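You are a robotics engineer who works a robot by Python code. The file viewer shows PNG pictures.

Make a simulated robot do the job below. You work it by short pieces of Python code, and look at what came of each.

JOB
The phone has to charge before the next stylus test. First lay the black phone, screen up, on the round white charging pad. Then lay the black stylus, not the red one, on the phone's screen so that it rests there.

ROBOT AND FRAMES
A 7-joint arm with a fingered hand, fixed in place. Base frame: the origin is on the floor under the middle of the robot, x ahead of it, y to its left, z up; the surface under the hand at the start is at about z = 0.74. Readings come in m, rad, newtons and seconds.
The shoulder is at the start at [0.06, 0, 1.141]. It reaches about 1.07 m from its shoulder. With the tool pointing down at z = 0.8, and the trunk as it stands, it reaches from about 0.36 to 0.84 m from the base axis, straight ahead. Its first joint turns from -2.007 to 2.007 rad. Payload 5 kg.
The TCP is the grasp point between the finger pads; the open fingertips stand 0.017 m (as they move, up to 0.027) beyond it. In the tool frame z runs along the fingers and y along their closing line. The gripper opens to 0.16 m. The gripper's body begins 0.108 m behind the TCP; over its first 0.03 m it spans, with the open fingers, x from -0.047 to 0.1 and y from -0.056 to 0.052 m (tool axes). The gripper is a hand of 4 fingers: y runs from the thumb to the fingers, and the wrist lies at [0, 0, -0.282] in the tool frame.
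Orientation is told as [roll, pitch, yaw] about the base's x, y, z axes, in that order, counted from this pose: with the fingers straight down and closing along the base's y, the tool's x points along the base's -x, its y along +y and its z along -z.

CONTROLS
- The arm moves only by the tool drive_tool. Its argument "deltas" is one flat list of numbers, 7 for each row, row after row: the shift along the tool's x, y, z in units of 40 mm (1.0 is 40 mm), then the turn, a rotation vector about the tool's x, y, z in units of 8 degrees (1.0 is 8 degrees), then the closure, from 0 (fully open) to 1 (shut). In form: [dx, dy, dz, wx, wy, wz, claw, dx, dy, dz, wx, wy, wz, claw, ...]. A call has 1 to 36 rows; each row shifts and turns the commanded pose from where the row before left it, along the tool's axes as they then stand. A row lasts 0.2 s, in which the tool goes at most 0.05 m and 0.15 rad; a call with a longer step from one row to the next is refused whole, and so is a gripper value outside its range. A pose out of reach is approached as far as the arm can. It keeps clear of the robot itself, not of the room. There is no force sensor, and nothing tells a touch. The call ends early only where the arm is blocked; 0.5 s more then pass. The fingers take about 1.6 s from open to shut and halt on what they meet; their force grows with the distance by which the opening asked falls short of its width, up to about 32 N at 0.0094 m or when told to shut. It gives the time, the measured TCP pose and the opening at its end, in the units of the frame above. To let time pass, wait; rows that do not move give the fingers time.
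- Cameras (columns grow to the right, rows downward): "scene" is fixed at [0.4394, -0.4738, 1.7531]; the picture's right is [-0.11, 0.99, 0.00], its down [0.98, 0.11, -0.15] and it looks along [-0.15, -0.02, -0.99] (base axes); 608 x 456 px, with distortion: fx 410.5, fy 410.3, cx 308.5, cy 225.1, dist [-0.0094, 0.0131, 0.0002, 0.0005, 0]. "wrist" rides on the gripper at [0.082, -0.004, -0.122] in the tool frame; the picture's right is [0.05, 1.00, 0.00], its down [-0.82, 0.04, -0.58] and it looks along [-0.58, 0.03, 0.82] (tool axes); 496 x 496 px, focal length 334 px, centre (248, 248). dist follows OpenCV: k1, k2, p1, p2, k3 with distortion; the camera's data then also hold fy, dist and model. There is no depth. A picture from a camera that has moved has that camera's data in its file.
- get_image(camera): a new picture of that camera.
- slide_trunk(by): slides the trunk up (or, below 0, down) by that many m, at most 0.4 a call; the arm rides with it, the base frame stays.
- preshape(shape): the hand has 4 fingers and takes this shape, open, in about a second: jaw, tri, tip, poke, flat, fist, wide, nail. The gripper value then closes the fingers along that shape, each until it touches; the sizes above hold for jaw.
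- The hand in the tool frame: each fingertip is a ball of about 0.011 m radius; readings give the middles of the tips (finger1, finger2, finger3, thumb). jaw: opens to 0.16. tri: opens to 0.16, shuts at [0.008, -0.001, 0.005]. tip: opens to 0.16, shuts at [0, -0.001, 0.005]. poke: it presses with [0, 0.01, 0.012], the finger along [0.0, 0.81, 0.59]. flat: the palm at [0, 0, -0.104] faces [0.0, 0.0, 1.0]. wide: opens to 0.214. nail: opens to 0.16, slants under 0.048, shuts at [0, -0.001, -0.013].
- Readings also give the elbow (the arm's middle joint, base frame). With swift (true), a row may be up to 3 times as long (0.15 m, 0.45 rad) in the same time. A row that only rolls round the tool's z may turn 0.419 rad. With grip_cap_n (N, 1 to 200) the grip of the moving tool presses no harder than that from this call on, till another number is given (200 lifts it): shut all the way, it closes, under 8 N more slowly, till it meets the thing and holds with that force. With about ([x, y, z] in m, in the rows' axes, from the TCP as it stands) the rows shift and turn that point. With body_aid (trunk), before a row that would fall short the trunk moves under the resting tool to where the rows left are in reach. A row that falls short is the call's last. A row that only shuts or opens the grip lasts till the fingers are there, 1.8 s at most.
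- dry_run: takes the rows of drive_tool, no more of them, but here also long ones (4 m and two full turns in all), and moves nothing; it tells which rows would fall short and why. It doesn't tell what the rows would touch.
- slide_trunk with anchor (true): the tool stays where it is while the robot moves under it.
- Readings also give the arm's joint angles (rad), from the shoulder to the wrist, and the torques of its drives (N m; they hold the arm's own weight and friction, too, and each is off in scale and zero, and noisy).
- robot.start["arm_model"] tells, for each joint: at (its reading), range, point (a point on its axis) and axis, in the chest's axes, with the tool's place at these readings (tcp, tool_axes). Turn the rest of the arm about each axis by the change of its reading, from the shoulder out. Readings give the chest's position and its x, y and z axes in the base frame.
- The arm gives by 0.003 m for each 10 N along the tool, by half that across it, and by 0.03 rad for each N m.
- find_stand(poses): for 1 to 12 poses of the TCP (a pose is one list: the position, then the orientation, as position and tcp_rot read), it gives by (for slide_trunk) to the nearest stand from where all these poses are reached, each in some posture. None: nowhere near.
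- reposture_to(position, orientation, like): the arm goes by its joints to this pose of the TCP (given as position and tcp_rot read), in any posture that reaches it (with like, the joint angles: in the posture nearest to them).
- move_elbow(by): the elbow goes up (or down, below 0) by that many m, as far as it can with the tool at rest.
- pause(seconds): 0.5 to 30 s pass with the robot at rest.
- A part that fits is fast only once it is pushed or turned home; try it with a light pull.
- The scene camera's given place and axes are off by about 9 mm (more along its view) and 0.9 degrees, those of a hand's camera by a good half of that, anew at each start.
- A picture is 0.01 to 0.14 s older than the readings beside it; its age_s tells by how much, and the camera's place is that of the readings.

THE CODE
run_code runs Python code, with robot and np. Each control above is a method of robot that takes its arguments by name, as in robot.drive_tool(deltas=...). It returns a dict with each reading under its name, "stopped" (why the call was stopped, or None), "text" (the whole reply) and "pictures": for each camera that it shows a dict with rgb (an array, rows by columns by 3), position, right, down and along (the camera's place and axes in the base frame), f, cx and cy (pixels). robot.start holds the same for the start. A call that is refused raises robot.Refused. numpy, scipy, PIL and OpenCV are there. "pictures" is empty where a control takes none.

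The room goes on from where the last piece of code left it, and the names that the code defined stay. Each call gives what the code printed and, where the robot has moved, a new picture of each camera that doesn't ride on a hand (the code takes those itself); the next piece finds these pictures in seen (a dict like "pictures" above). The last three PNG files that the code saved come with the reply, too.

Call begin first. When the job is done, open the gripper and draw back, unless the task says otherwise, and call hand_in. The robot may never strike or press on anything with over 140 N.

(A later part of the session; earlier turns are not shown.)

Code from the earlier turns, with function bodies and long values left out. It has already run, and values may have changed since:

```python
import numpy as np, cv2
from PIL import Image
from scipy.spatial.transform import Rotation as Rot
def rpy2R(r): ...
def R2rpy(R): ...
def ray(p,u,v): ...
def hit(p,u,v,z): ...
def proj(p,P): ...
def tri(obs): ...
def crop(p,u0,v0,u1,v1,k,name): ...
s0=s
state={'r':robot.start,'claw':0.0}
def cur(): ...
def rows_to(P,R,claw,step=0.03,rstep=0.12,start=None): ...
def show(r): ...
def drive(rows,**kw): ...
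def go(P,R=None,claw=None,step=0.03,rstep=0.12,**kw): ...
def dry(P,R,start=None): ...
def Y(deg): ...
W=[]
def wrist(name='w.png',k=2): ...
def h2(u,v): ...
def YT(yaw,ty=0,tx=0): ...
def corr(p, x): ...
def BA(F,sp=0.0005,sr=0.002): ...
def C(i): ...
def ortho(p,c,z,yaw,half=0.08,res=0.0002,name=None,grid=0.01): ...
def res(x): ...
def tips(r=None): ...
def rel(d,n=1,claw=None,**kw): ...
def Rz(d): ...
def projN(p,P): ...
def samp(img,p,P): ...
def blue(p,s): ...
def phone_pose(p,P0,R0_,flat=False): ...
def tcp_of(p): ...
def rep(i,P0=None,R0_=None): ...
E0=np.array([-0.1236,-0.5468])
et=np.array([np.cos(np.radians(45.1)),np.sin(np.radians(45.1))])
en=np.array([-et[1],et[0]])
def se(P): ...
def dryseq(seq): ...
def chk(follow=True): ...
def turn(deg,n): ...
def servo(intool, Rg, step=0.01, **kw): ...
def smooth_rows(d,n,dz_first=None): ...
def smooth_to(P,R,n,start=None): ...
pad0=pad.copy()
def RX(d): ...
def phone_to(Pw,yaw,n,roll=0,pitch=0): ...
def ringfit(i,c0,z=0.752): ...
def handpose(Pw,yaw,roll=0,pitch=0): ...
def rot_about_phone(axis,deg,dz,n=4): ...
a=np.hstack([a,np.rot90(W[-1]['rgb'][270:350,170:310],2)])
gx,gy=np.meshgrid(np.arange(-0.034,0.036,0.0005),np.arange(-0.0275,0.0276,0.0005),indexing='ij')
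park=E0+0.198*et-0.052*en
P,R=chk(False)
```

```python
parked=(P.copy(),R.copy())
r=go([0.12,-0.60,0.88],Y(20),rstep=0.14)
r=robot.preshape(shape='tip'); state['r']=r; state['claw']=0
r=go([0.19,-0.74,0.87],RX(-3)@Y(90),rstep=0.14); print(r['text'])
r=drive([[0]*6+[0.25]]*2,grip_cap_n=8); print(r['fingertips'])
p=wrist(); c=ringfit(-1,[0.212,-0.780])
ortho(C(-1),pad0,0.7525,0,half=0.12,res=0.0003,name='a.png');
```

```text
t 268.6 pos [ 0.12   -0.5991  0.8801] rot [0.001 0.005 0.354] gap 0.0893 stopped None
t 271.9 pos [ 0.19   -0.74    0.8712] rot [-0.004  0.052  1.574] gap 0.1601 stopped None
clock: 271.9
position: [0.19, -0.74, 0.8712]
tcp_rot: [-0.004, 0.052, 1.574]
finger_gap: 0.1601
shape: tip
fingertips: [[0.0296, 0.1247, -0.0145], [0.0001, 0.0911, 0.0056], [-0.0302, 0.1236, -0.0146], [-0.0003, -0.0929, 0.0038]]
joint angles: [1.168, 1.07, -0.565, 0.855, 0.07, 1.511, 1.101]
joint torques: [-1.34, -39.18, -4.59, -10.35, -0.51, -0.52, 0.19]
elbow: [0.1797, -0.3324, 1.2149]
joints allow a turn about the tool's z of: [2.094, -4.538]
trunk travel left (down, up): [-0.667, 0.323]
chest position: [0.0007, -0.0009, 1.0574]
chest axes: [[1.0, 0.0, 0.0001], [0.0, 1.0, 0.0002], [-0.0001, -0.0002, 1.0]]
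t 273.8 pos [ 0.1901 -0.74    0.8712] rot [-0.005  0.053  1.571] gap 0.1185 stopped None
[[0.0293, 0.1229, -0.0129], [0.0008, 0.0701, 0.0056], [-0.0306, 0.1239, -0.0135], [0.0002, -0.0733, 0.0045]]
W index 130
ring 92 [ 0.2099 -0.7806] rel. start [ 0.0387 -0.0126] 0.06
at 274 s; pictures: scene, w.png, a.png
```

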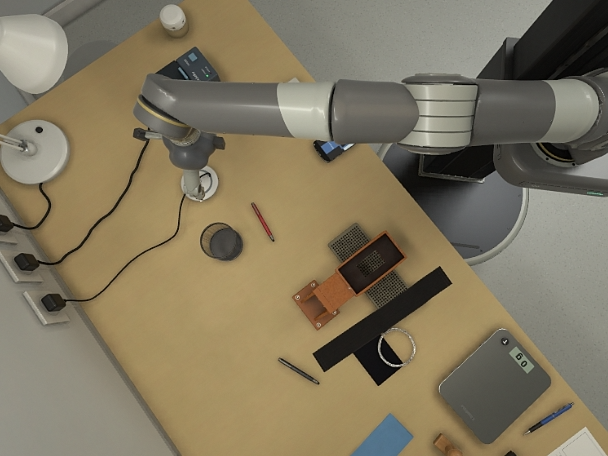

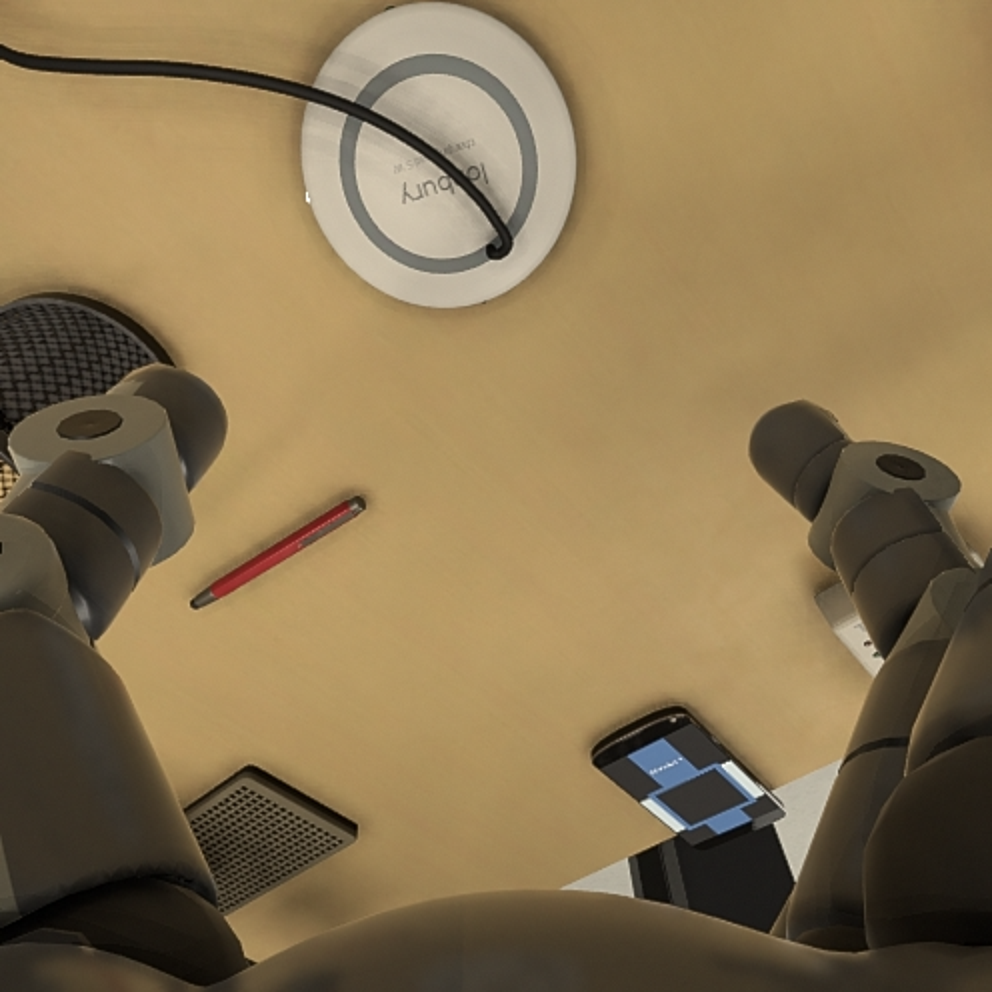

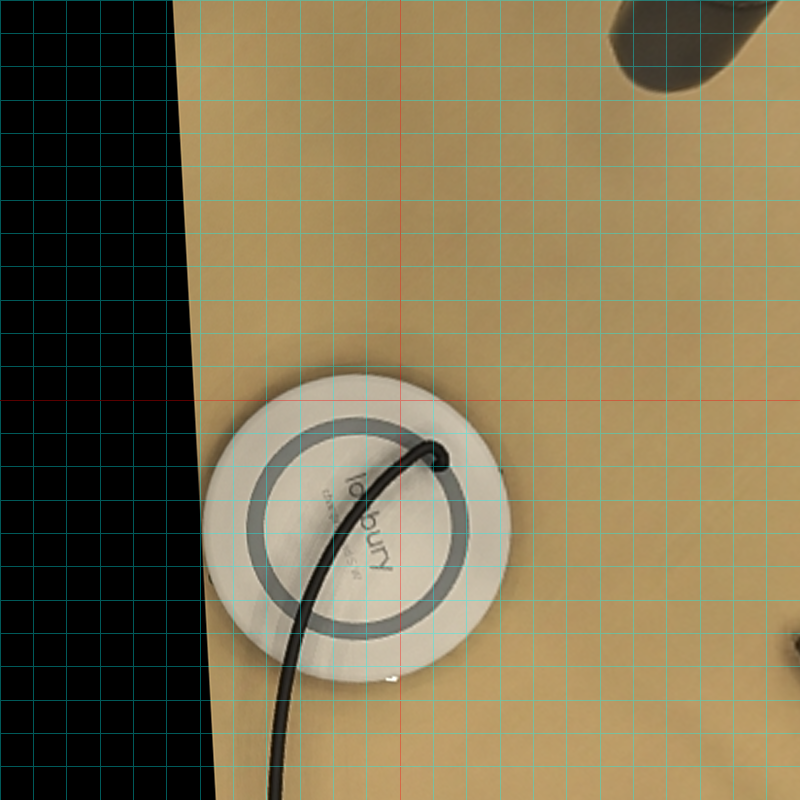

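```python
padc=c.copy()
def pad_pinch(c,psi,lean=0,claw=0.30,z=0.7575):
    Rg=YT(psi)@Rot.from_euler('y',lean,degrees=True).as_matrix()
    print('tool z',Rg[:,2])
    off=Rg@np.array([0,-0.001,0.005]); off[2]=0
    go([c[0]-off[0],c[1]-off[1],0.80],Rg,claw=claw,step=0.02,rstep=0.14)
    r=go([c[0]-off[0],c[1]-off[1],0.768],Rg,step=0.008); print('reach' in r['text'])
    r=go([c[0]-off[0],c[1]-off[1],z],Rg,step=0.004); print('reach' in r['text'],tips()[[1,3]],r['joint torques'])
    wrist(); ringfit(-1,c); ortho(C(-1),c,0.7525,0,half=0.1,res=0.00025,name='a.png')
pad_pinch(padc,120,4.5)
```

```text
tool z [ 0.0392 -0.0679 -0.9969]
t 275.3 pos [ 0.2076 -0.7812  0.7995] rot [-0.001  0.077  2.092] gap 0.1115 stopped None
t 276.6 pos [ 0.21   -0.7823  0.7691] rot [0.    0.076 2.09 ] gap 0.1116 stopped None
False
t 277.5 pos [ 0.2088 -0.779   0.7577] rot [0.005 0.078 2.102] gap 0.1122 stopped None
False [[ 0.1515 -0.8125  0.7518]
 [ 0.2688 -0.7443  0.7535]] [-1.34, -39.23, -2.45, -9.86, -0.43, -0.52, 0.27]
W index 131
ring 95 [ 0.2105 -0.7801] rel. start [ 0.0393 -0.0121] 0.06
at 278 s; pictures: scene, w.png, a.png
```

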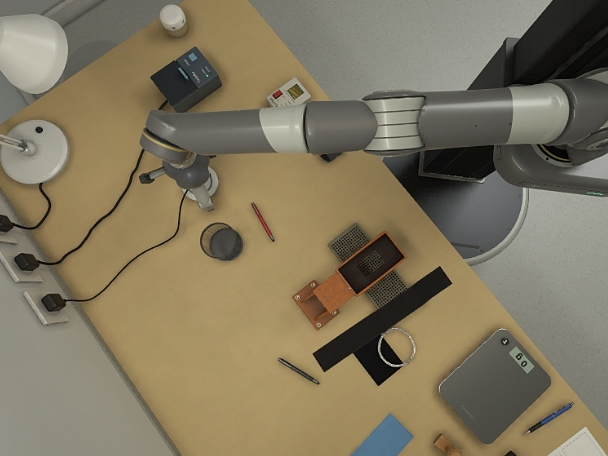

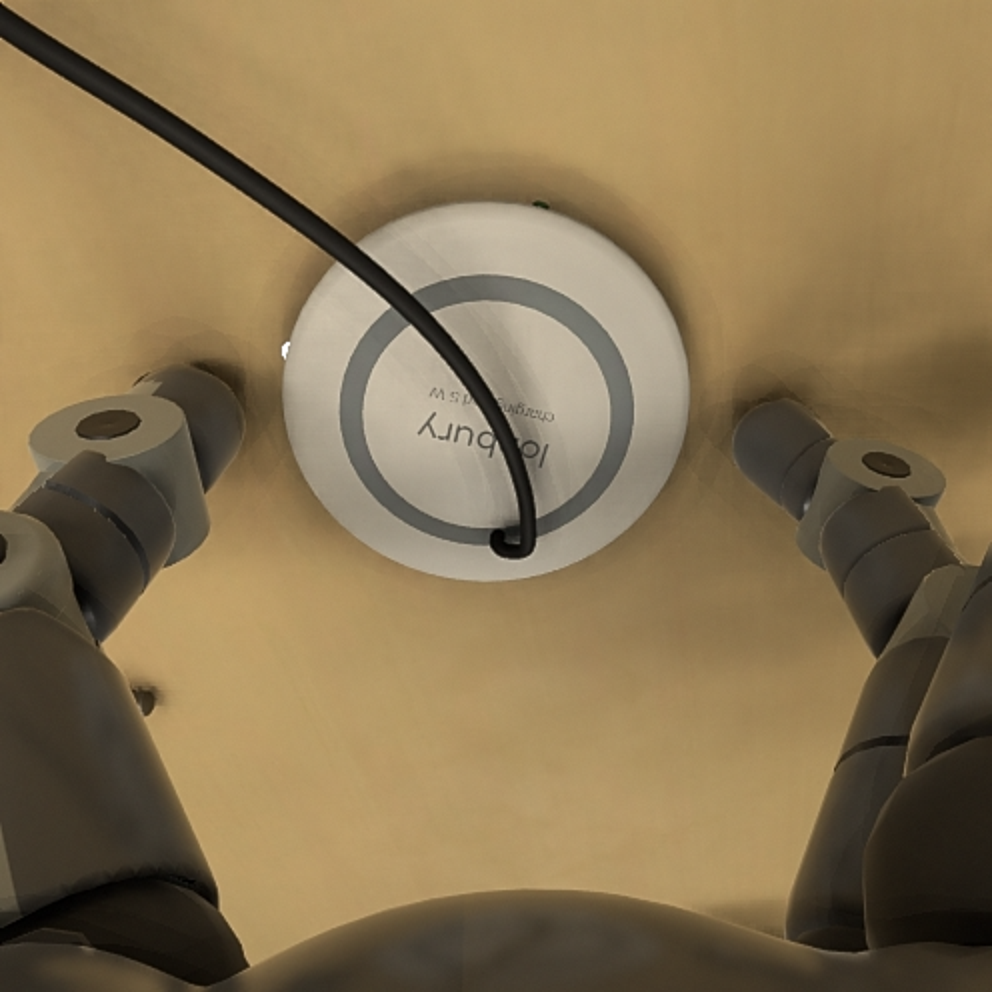

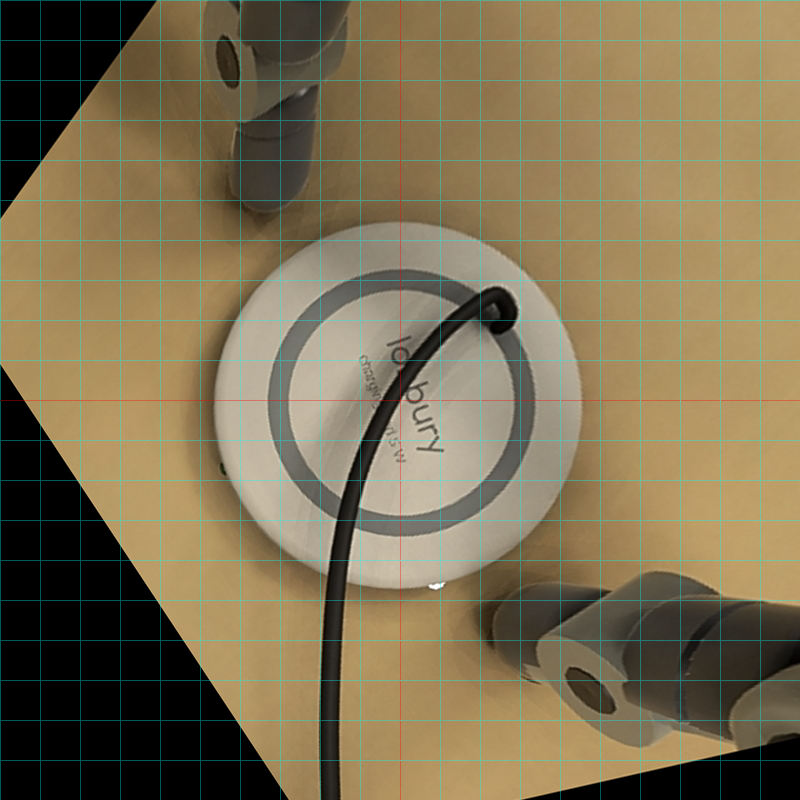

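```python
def padlook(c0=None,half=0.1):
    wrist(); tp,tR=tcp_of(W[-1]); c=ringfit(-1,tp[:2] if c0 is None else c0)
    if c is None: c=tp[:2]
    # heading from the white LED
    im=ortho(C(-1),c,0.7465,0,half=0.06,grid=0).astype(int); n=im.shape[0]; a=(np.arange(n)-n/2+.5)*0.0002
    X,Yy=np.meshgrid(a,a,indexing='ij'); rr=np.hypot(X,Yy); m=(im.min(2)>240)&(rr>0.043)&(rr<0.053)
    if m.sum()>10: print('LED angle',np.degrees(np.arctan2(Yy[m].mean(),X[m].mean())).round(1),'(start 65)')
    ortho(C(-1),c,0.7525,0,half=half,res=half/400,name='a.png'); print(state['r']['fingertips'][1::2],state['r']['joint torques']); return c
def slide_turn(d,deg,n,dlean=None):
    p,R=cur(); Rn=Rz(deg)@R
    if dlean: Rn=Rn@Rot.from_euler('y',dlean,degrees=True).as_matrix()
    r=drive(smooth_to(p+[d[0],d[1],0],Rn,n)+[[0]*6+[state['claw']]])
    if 'out of reach' in r['text']: print(r['text'])
r=drive([[0]*6+[1.0]]*6,grip_cap_n=6)
slide_turn([-0.006,0.022],0,8,dlean=-4.5); padlook()
slide_turn([0,0],30,10); padc=padlook()
```

```text
t 279.3 pos [ 0.2084 -0.7788  0.7593] rot [0.008 0.079 2.1  ] gap 0.0955 stopped None
t 281.7 pos [ 0.2022 -0.7563  0.7571] rot [0.    0.002 2.1  ] gap 0.055 stopped None
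W index 132
[[-0.0002, 0.0304, 0.0049], [-0.0009, -0.0449, 0.0027]] [-0.92, -40.19, -2.59, -9.83, -0.61, -0.63, 0.24]
t 286.0 pos [ 0.2018 -0.7563  0.7574] rot [ 0.001 -0.005  2.624] gap 0.0041 stopped None
W index 133
[[0.0001, 0.0045, 0.0043], [0.0008, -0.0152, 0.0035]] [-1.67, -38.67, -1.81, -10.07, -0.58, -0.51, 0.19]
at 286 s; pictures: scene, w.png, a.png
```

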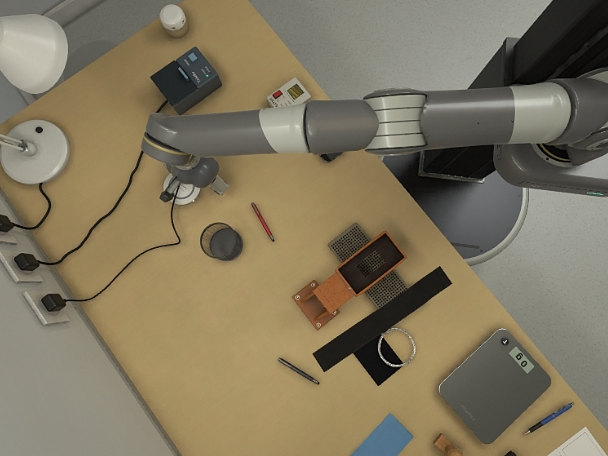

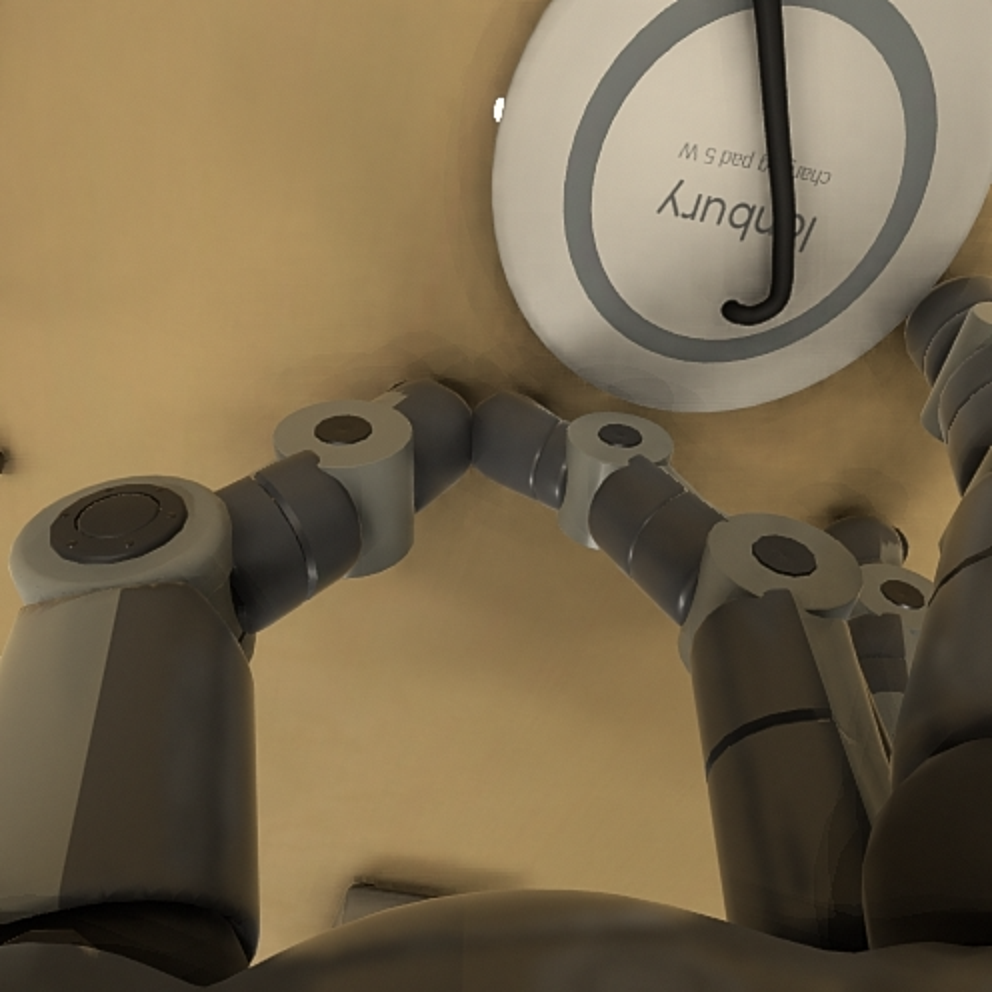

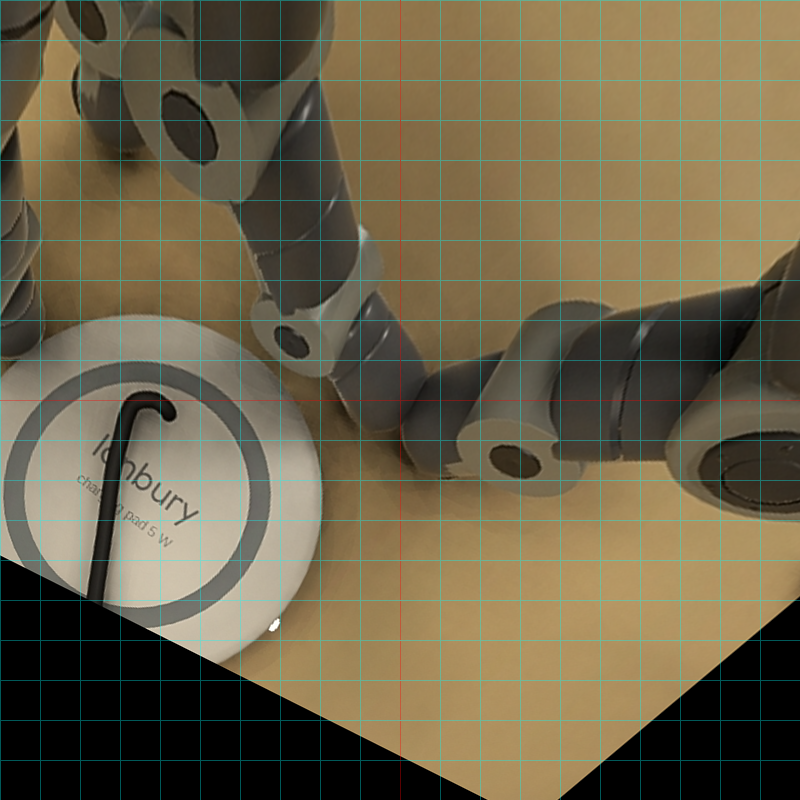

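```python
print(state['r']['fingertips'])
r=rel([0,0,0.07],n=5)
r=robot.preshape(shape='tip'); state['r']=r; state['claw']=0
r=drive([[0]*6+[0.6]]*2,grip_cap_n=20); print(r['fingertips'])
Rg=YT(135,25); print(Rg[:,2])
r=go([0.245,-0.842,0.83],Rg,step=0.02,rstep=0.1); print('reach' in r['text'],r['joint angles'])
padc=padlook([0.225,-0.822],half=0.14)
```

```text
[[0.0298, 0.0952, 0.005], [0.0001, 0.0045, 0.0043], [-0.03, 0.0948, 0.0045], [0.0008, -0.0152, 0.0035]]
t 290.1 pos [ 0.2025 -0.7565  0.8261] rot [ 0.003 -0.007  2.624] gap 0.0002 stopped None
t 293.9 pos [ 0.2025 -0.7563  0.8259] rot [ 0.002 -0.005  2.622] gap 0.0628 stopped None
[[0.0303, 0.1242, -0.0141], [0.0003, 0.0408, 0.0055], [-0.0306, 0.1234, -0.0147], [0.0001, -0.0448, 0.0047]]
[ 0.2988 -0.2988 -0.9063]
t 295.6 pos [ 0.2449 -0.8434  0.8327] rot [0.    0.438 2.358] gap 0.0636 stopped None
False [1.368, 1.22, -0.229, 0.635, 0.25, 1.161, 0.386]
W index 134
ring 11 [ 0.2348 -0.8203] rel. start [ 0.0636 -0.0523] 0.65
[[0.0, 0.0422, 0.0067], [0.0001, -0.0448, 0.0047]] [-1.39, -41.99, -0.19, -12.1, 0.11, -0.79, 0.12]
at 296 s; pictures: scene, w.png, a.png
```

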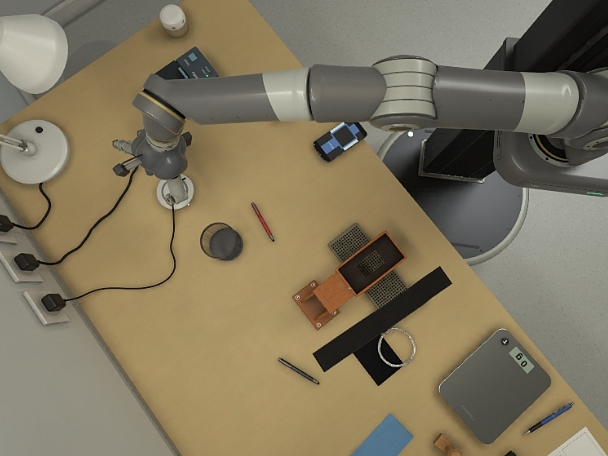

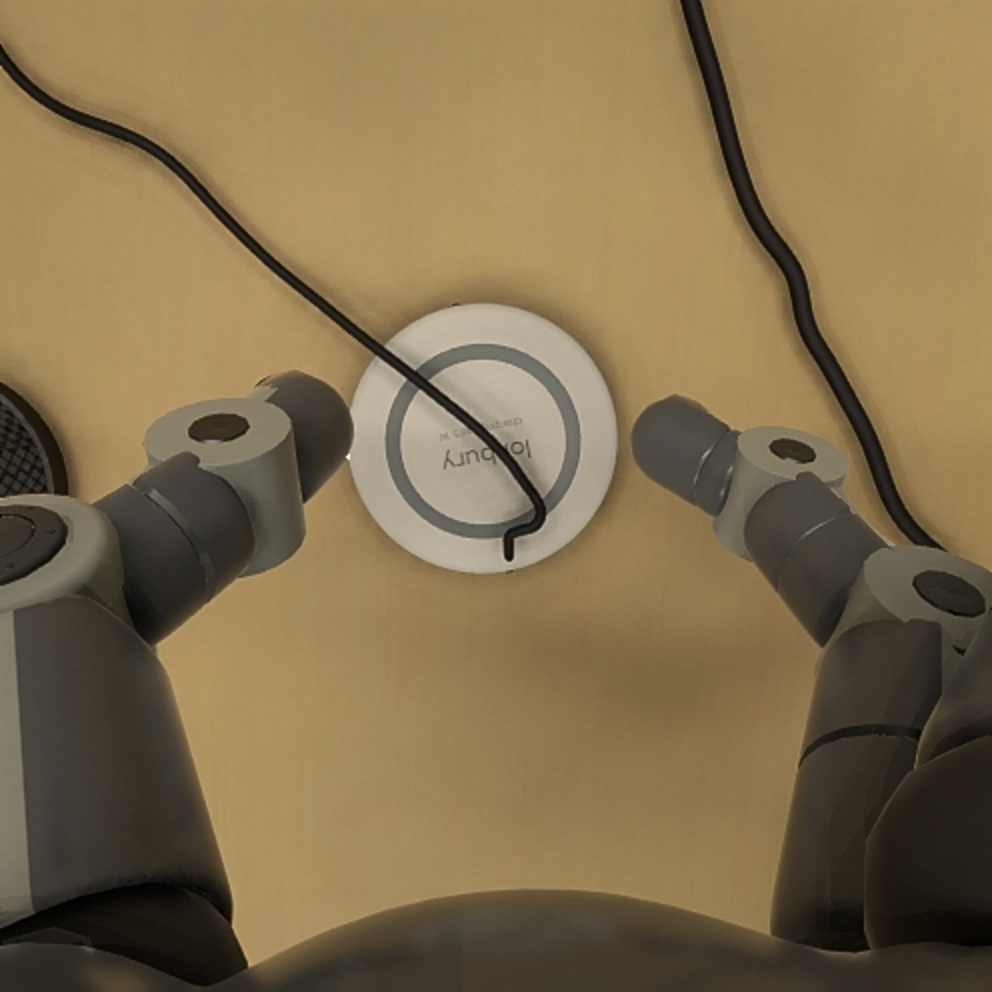

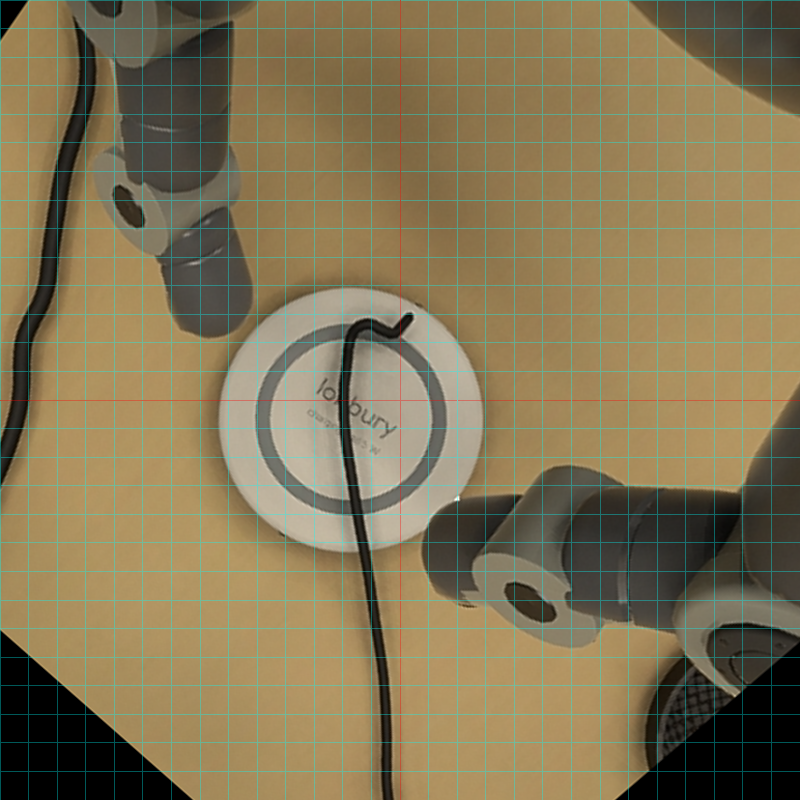

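```python
def findpad(c0,i=-1):
    # white disc by colour, then the ring fit
    im=ortho(C(i),c0,0.7525,0,half=0.12,res=0.001,grid=0).astype(float)
    sat=(im.max(2)-im.min(2))/(im.max(2)+1); m=((sat<0.27)&(im.max(2)>120)).astype('f4')
    yy,xx=np.mgrid[-46:47,-46:47]; k=(np.hypot(xx,yy)<45).astype('f4')
    s=cv2.filter2D(m,-1,k,borderType=cv2.BORDER_CONSTANT); j=np.unravel_index(s.argmax(),s.shape)
    c=np.array(c0[:2])+(np.array(j)-119.5)*0.001; c2=ringfit(i,c)
    return c if c2 is None or np.linalg.norm(c2-c)>0.012 else c2
def padlook(c0=None,half=0.1):
    wrist(); tp,tR=tcp_of(W[-1]); c=findpad(tp[:2] if c0 is None else c0); print('pad',c,'from start',c-pad0[:2])
    im=ortho(C(-1),c,0.7465,0,half=0.06,grid=0).astype(int); n=im.shape[0]; a=(np.arange(n)-n/2+.5)*0.0002
    X,Yy=np.meshgrid(a,a,indexing='ij'); rr=np.hypot(X,Yy); m=(im.min(2)>240)&(rr>0.043)&(rr<0.053)
    if m.sum()>10: print('LED angle',np.degrees(np.arctan2(Yy[m].mean(),X[m].mean())).round(1),'(start 65)')
    ortho(C(-1),c,0.7525,0,half=half,res=half/400,name='a.png'); print(state['r']['fingertips'],state['r']['joint torques']); return c
def dirv(d): return np.array([np.cos(np.radians(d)),np.sin(np.radians(d))])
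padc=padlook([0.242,-0.837])
Rg=YT(115,28); off=Rg@np.array([0,-0.001,0.005])
b=padc-0.047*dirv(115)
r=go([b[0]-off[0],b[1]-off[1],0.785],Rg,step=0.03,rstep=0.14); print('reach' in r['text'])
padc=padlook(padc)
```

```text
W index 135
ring 96 [ 0.2416 -0.8374] rel. start [ 0.0704 -0.0694] 0.07
pad [ 0.2416 -0.8374] from start [ 0.0704 -0.0694]
LED angle 53.9 (start 65)
[[0.03, 0.1245, -0.0153], [0.0, 0.0422, 0.0067], [-0.0297, 0.1256, -0.015], [0.0001, -0.0448, 0.0047]] [-1.39, -41.99, -0.19, -12.1, 0.11, -0.79, 0.12]
t 296.7 pos [ 0.2604 -0.8776  0.7841] rot [-0.003  0.491  2.002] gap 0.0636 stopped None
False
W index 136
ring 96 [ 0.2418 -0.8367] rel. start [ 0.0706 -0.0687] 0.06
pad [ 0.2418 -0.8367] from start [ 0.0706 -0.0687]
LED angle 52.7 (start 65)
[[0.03, 0.1245, -0.0153], [0.0, 0.0422, 0.0067], [-0.0297, 0.1256, -0.015], [0.0001, -0.0448, 0.0047]] [-1.8, -42.96, -2.05, -11.86, -0.21, -1.21, 0.29]
at 297 s; pictures: scene, w.png, a.png
```

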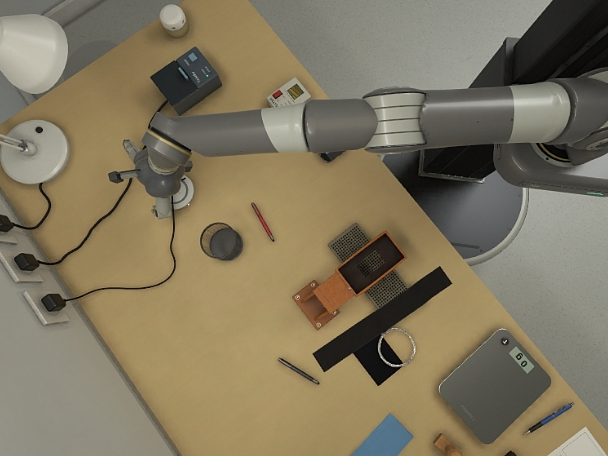

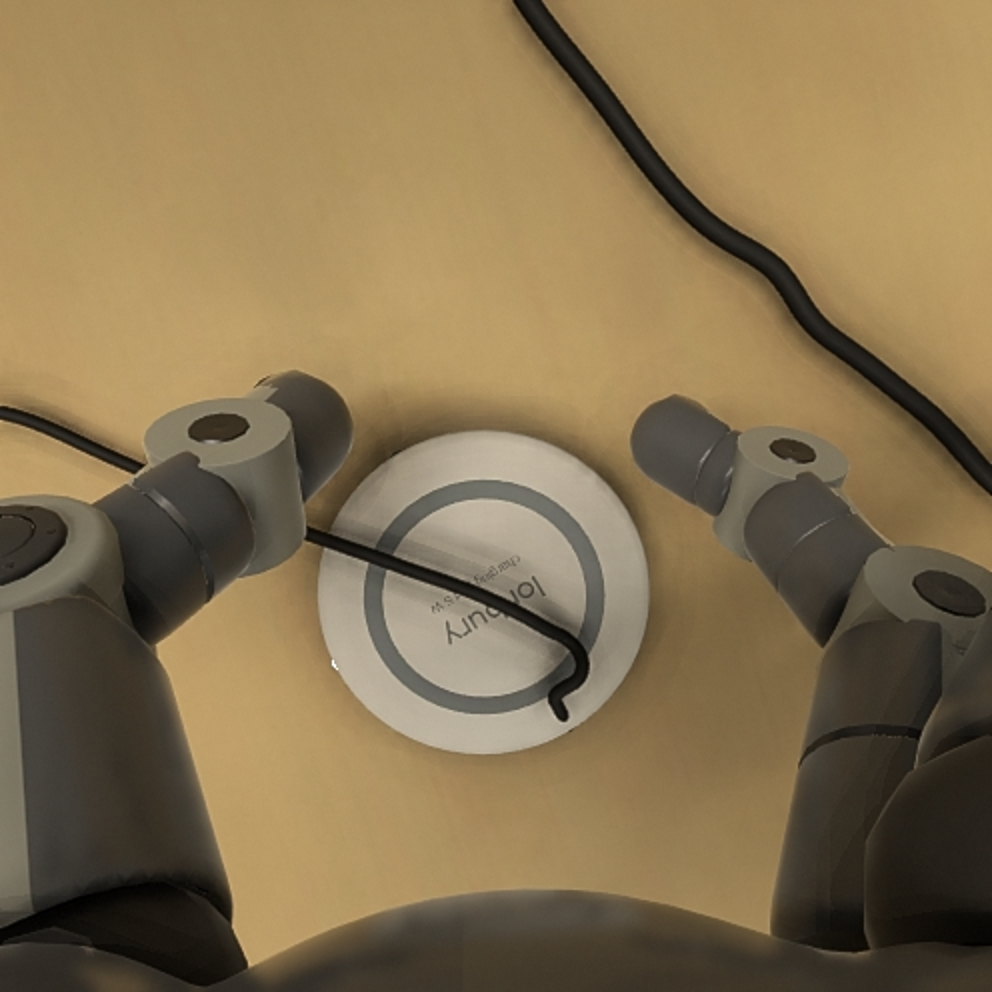

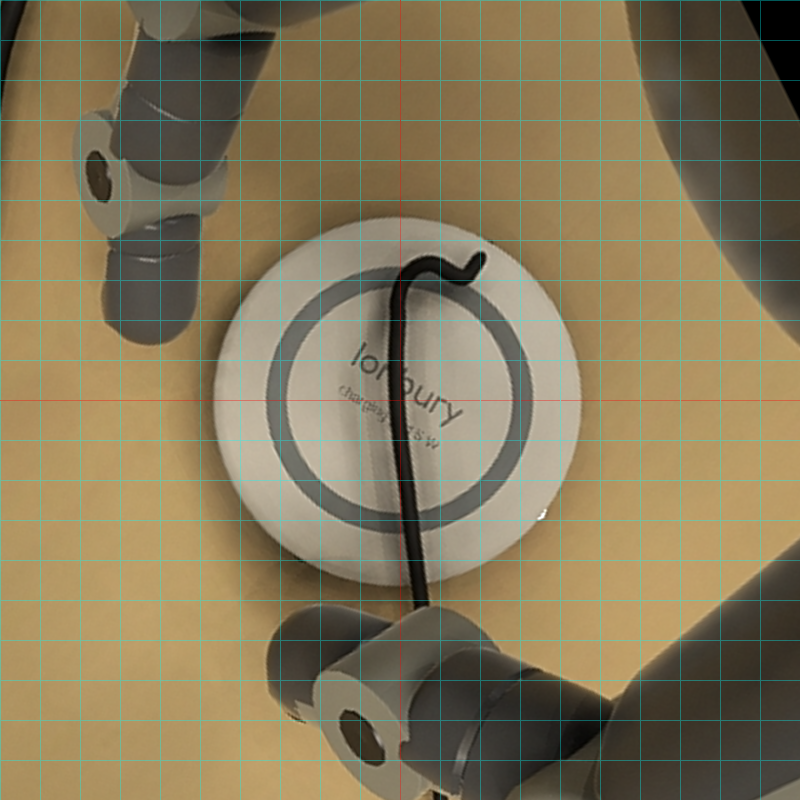

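```python
import inspect
print(cur())
print(tips())
print(padlook((0.2418,-0.8367),0.12))
```

```text
(array([ 0.2604, -0.8776,  0.7841]), array([[ 0.3686, -0.9079,  0.1998],
       [-0.8011, -0.4192, -0.4271],
       [ 0.4715, -0.0026, -0.8819]]))
[[ 0.1554 -0.9473  0.8114]
 [ 0.2234 -0.8982  0.7781]
 [ 0.1324 -0.9001  0.783 ]
 [ 0.302  -0.8609  0.7801]]
W index 137
ring 96 [ 0.2418 -0.8367] rel. start [ 0.0706 -0.0687] 0.06
pad [ 0.2418 -0.8367] from start [ 0.0706 -0.0687]
LED angle 52.7 (start 65)
[[0.03, 0.1245, -0.0153], [0.0, 0.0422, 0.0067], [-0.0297, 0.1256, -0.015], [0.0001, -0.0448, 0.0047]] [-1.8, -42.96, -2.05, -11.86, -0.21, -1.21, 0.29]
[ 0.2418 -0.8367]
at 297 s; pictures: w.png, a.png
```

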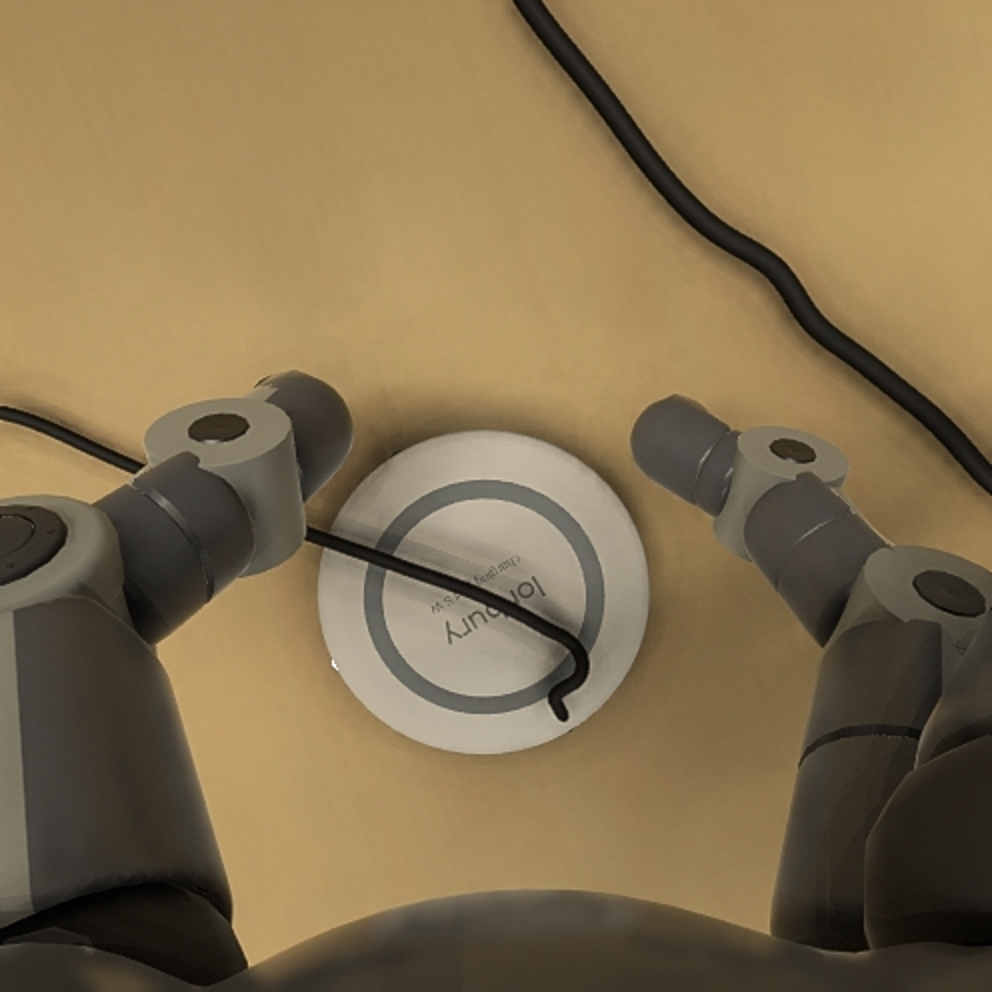

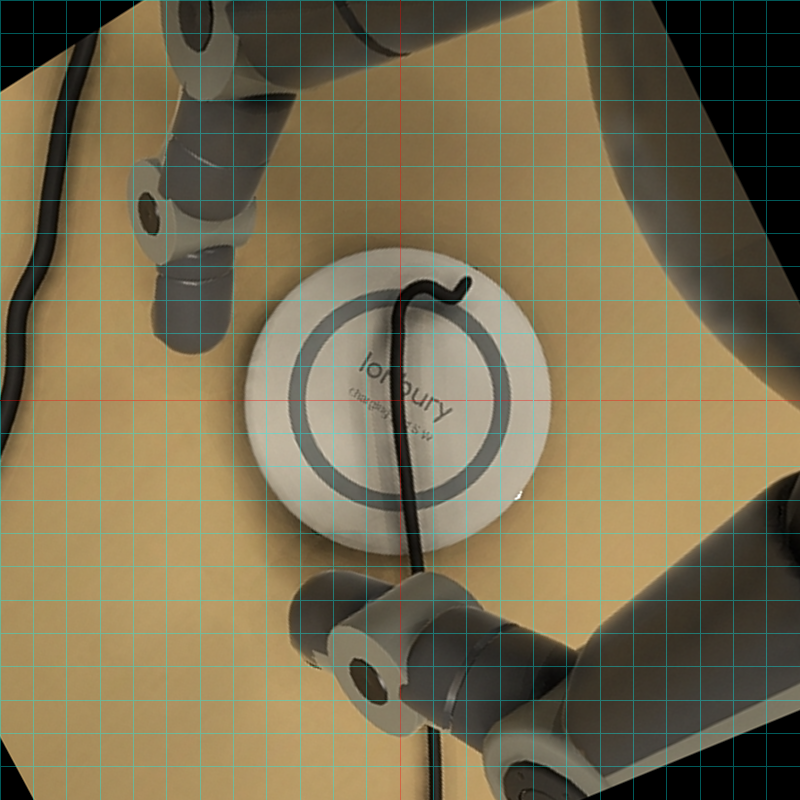

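```python
r=robot.get_image(camera='scene'); sc=r['pictures']['scene']
Image.fromarray(sc['rgb']).resize((1216,912),Image.BICUBIC).save('s.png')
ortho(sc,(0.35,-0.92),0.742,0,half=0.35,res=0.0007,name='a.png',grid=0.05)
ortho(s0['scene'] if 'scene' in s0 else s0,(0.35,-0.92),0.742,0,half=0.35,res=0.0007,name='b.png',grid=0.05)
```

```text
at 297 s; pictures: s.png, a.png, b.png
```

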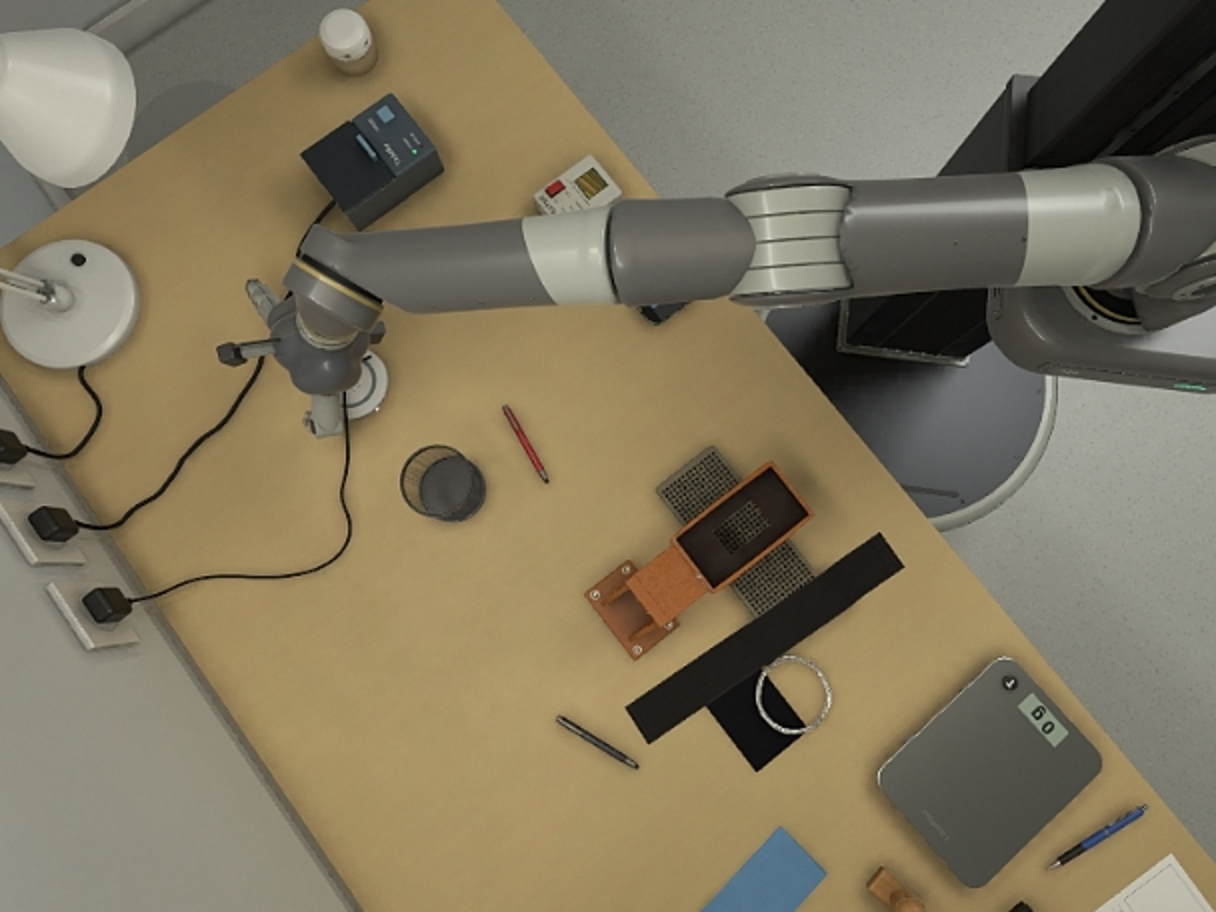

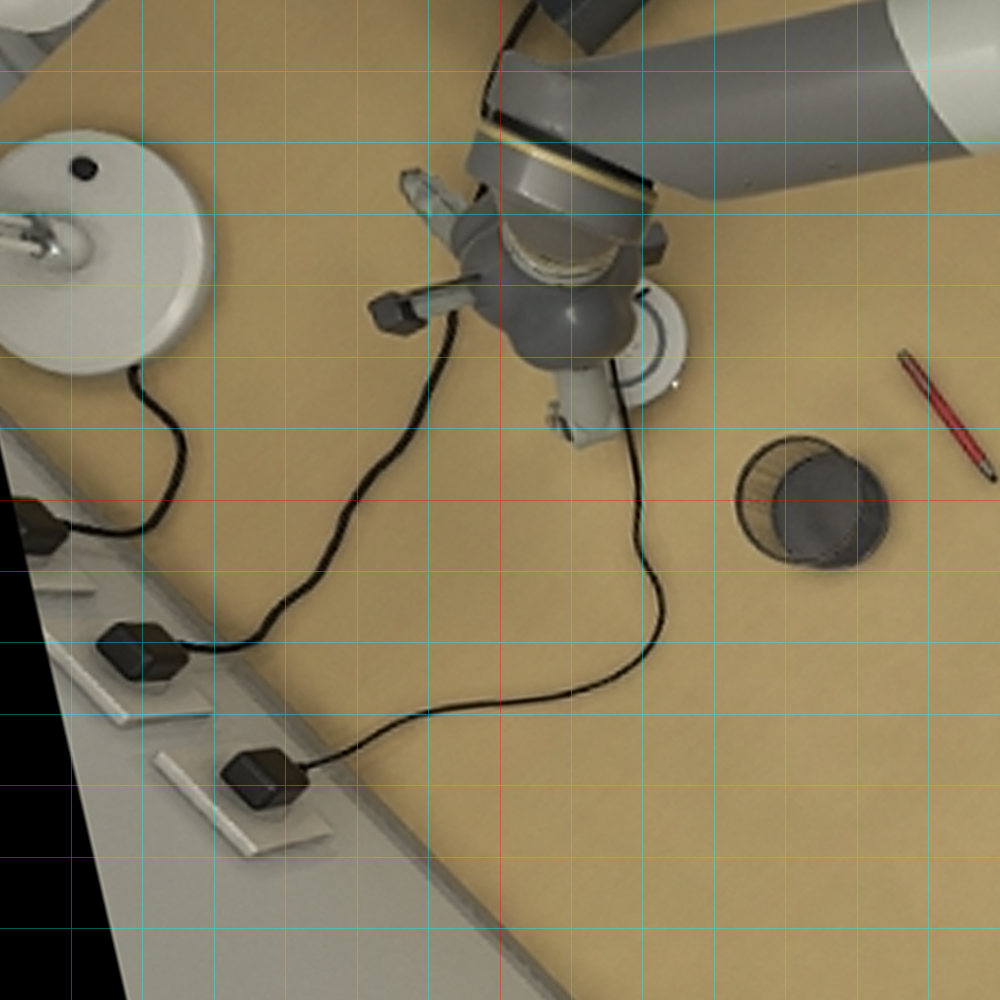

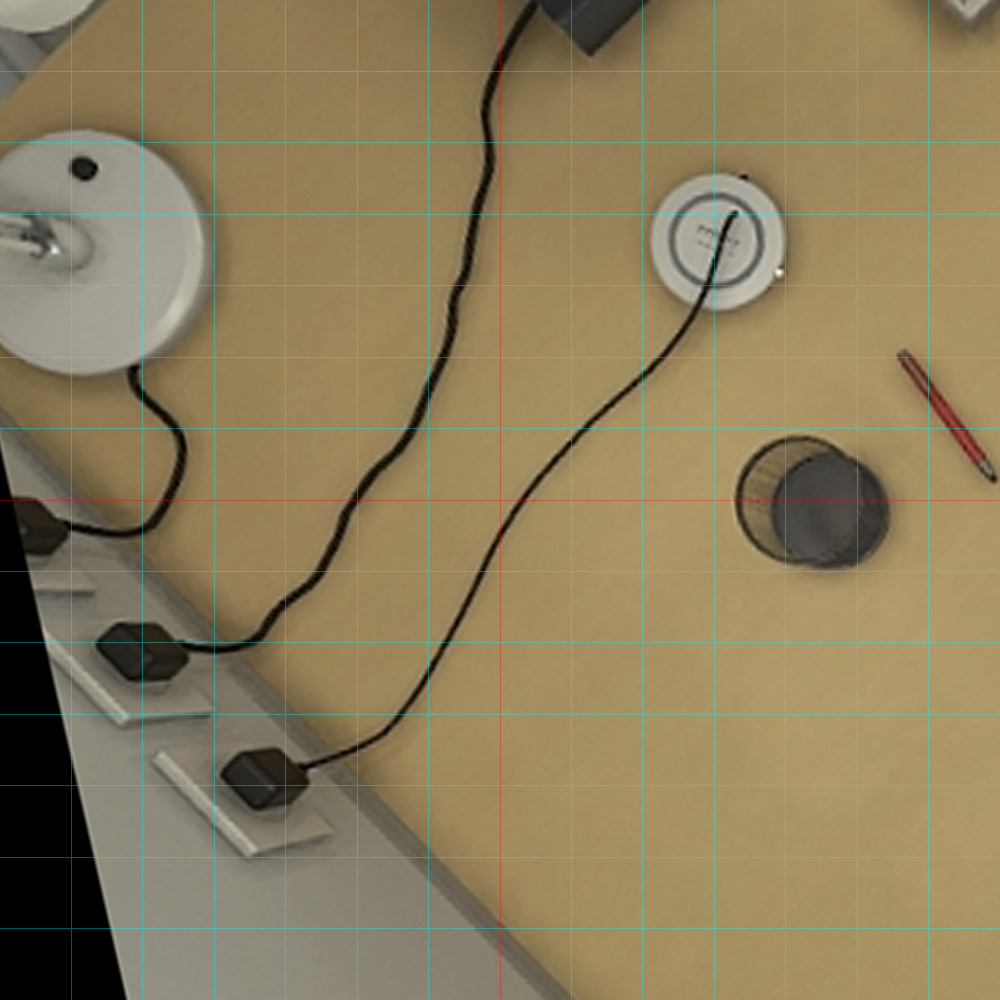

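```python
Rg=YT(115,28)
p,R=cur()
go([p[0],p[1],0.765],Rg,step=0.008); print(tips())
go([p[0],p[1],0.7595],Rg,step=0.003); print(tips(),state['r']['joint torques'])
```

```text
t 297.8 pos [ 0.2596 -0.8782  0.7658] rot [-0.001  0.491  2.012] gap 0.0636 stopped None
[[ 0.1553 -0.9488  0.7933]
 [ 0.2228 -0.8991  0.7599]
 [ 0.1318 -0.9018  0.7649]
 [ 0.3011 -0.8611  0.7617]]
t 298.8 pos [ 0.2604 -0.8777  0.7593] rot [-0.004  0.491  2.005] gap 0.0637 stopped None
[[ 0.1556 -0.9478  0.7865]
 [ 0.2235 -0.8984  0.7532]
 [ 0.1325 -0.9006  0.7581]
 [ 0.302  -0.8609  0.7554]] [-0.92, -40.94, -1.7, -11.31, -0.31, -1.01, 0.15]
at 299 s; pictures: scene
```

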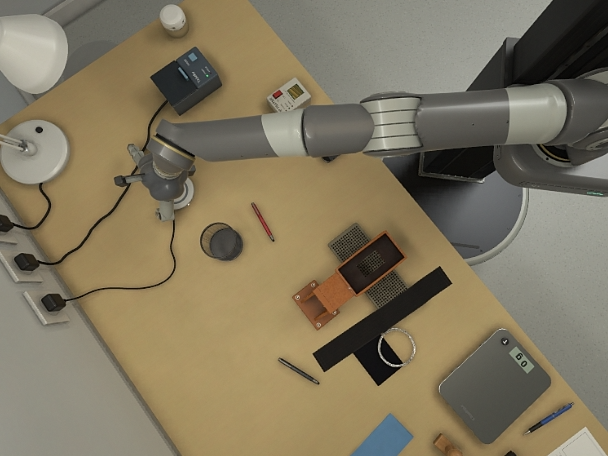

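```python
Rg=YT(115,28,-1.4)
go([0.2604,-0.8777,0.7586],Rg); print(tips())
d=0.05*dirv(110); d=np.r_[d[:2],0]
drive(smooth_to(np.array([0.2604,-0.8777,0.7586])+d,Rg,16)); print(tips())
c=padlook((0.228,-0.80),0.12)
```

```text
t 299.5 pos [ 0.2607 -0.8775  0.7618] rot [0.026 0.494 2.011] gap 0.0642 stopped None
[[ 0.156  -0.9463  0.7923]
 [ 0.2235 -0.898   0.7569]
 [ 0.1326 -0.8993  0.7638]
 [ 0.3025 -0.8609  0.7573]]
t 302.9 pos [ 0.2442 -0.8339  0.7601] rot [0.023 0.491 2.009] gap 0.0651 stopped None
[[ 0.1394 -0.9028  0.7903]
 [ 0.2061 -0.855   0.7561]
 [ 0.1161 -0.8557  0.7619]
 [ 0.286  -0.8173  0.7557]]
W index 138
ring 72 [ 0.2317 -0.8106] rel. start [ 0.0605 -0.0426] 0.06
pad [ 0.2317 -0.8106] from start [ 0.0605 -0.0426]
LED angle 51.5 (start 65)
[[0.03, 0.1245, -0.0153], [0.0007, 0.0433, 0.0059], [-0.0297, 0.1256, -0.015], [0.0003, -0.045, 0.0041]] [-0.71, -31.22, -2.22, -5.34, -1.09, 0.28, 0.13]
at 303 s; pictures: scene, w.png, a.png
```

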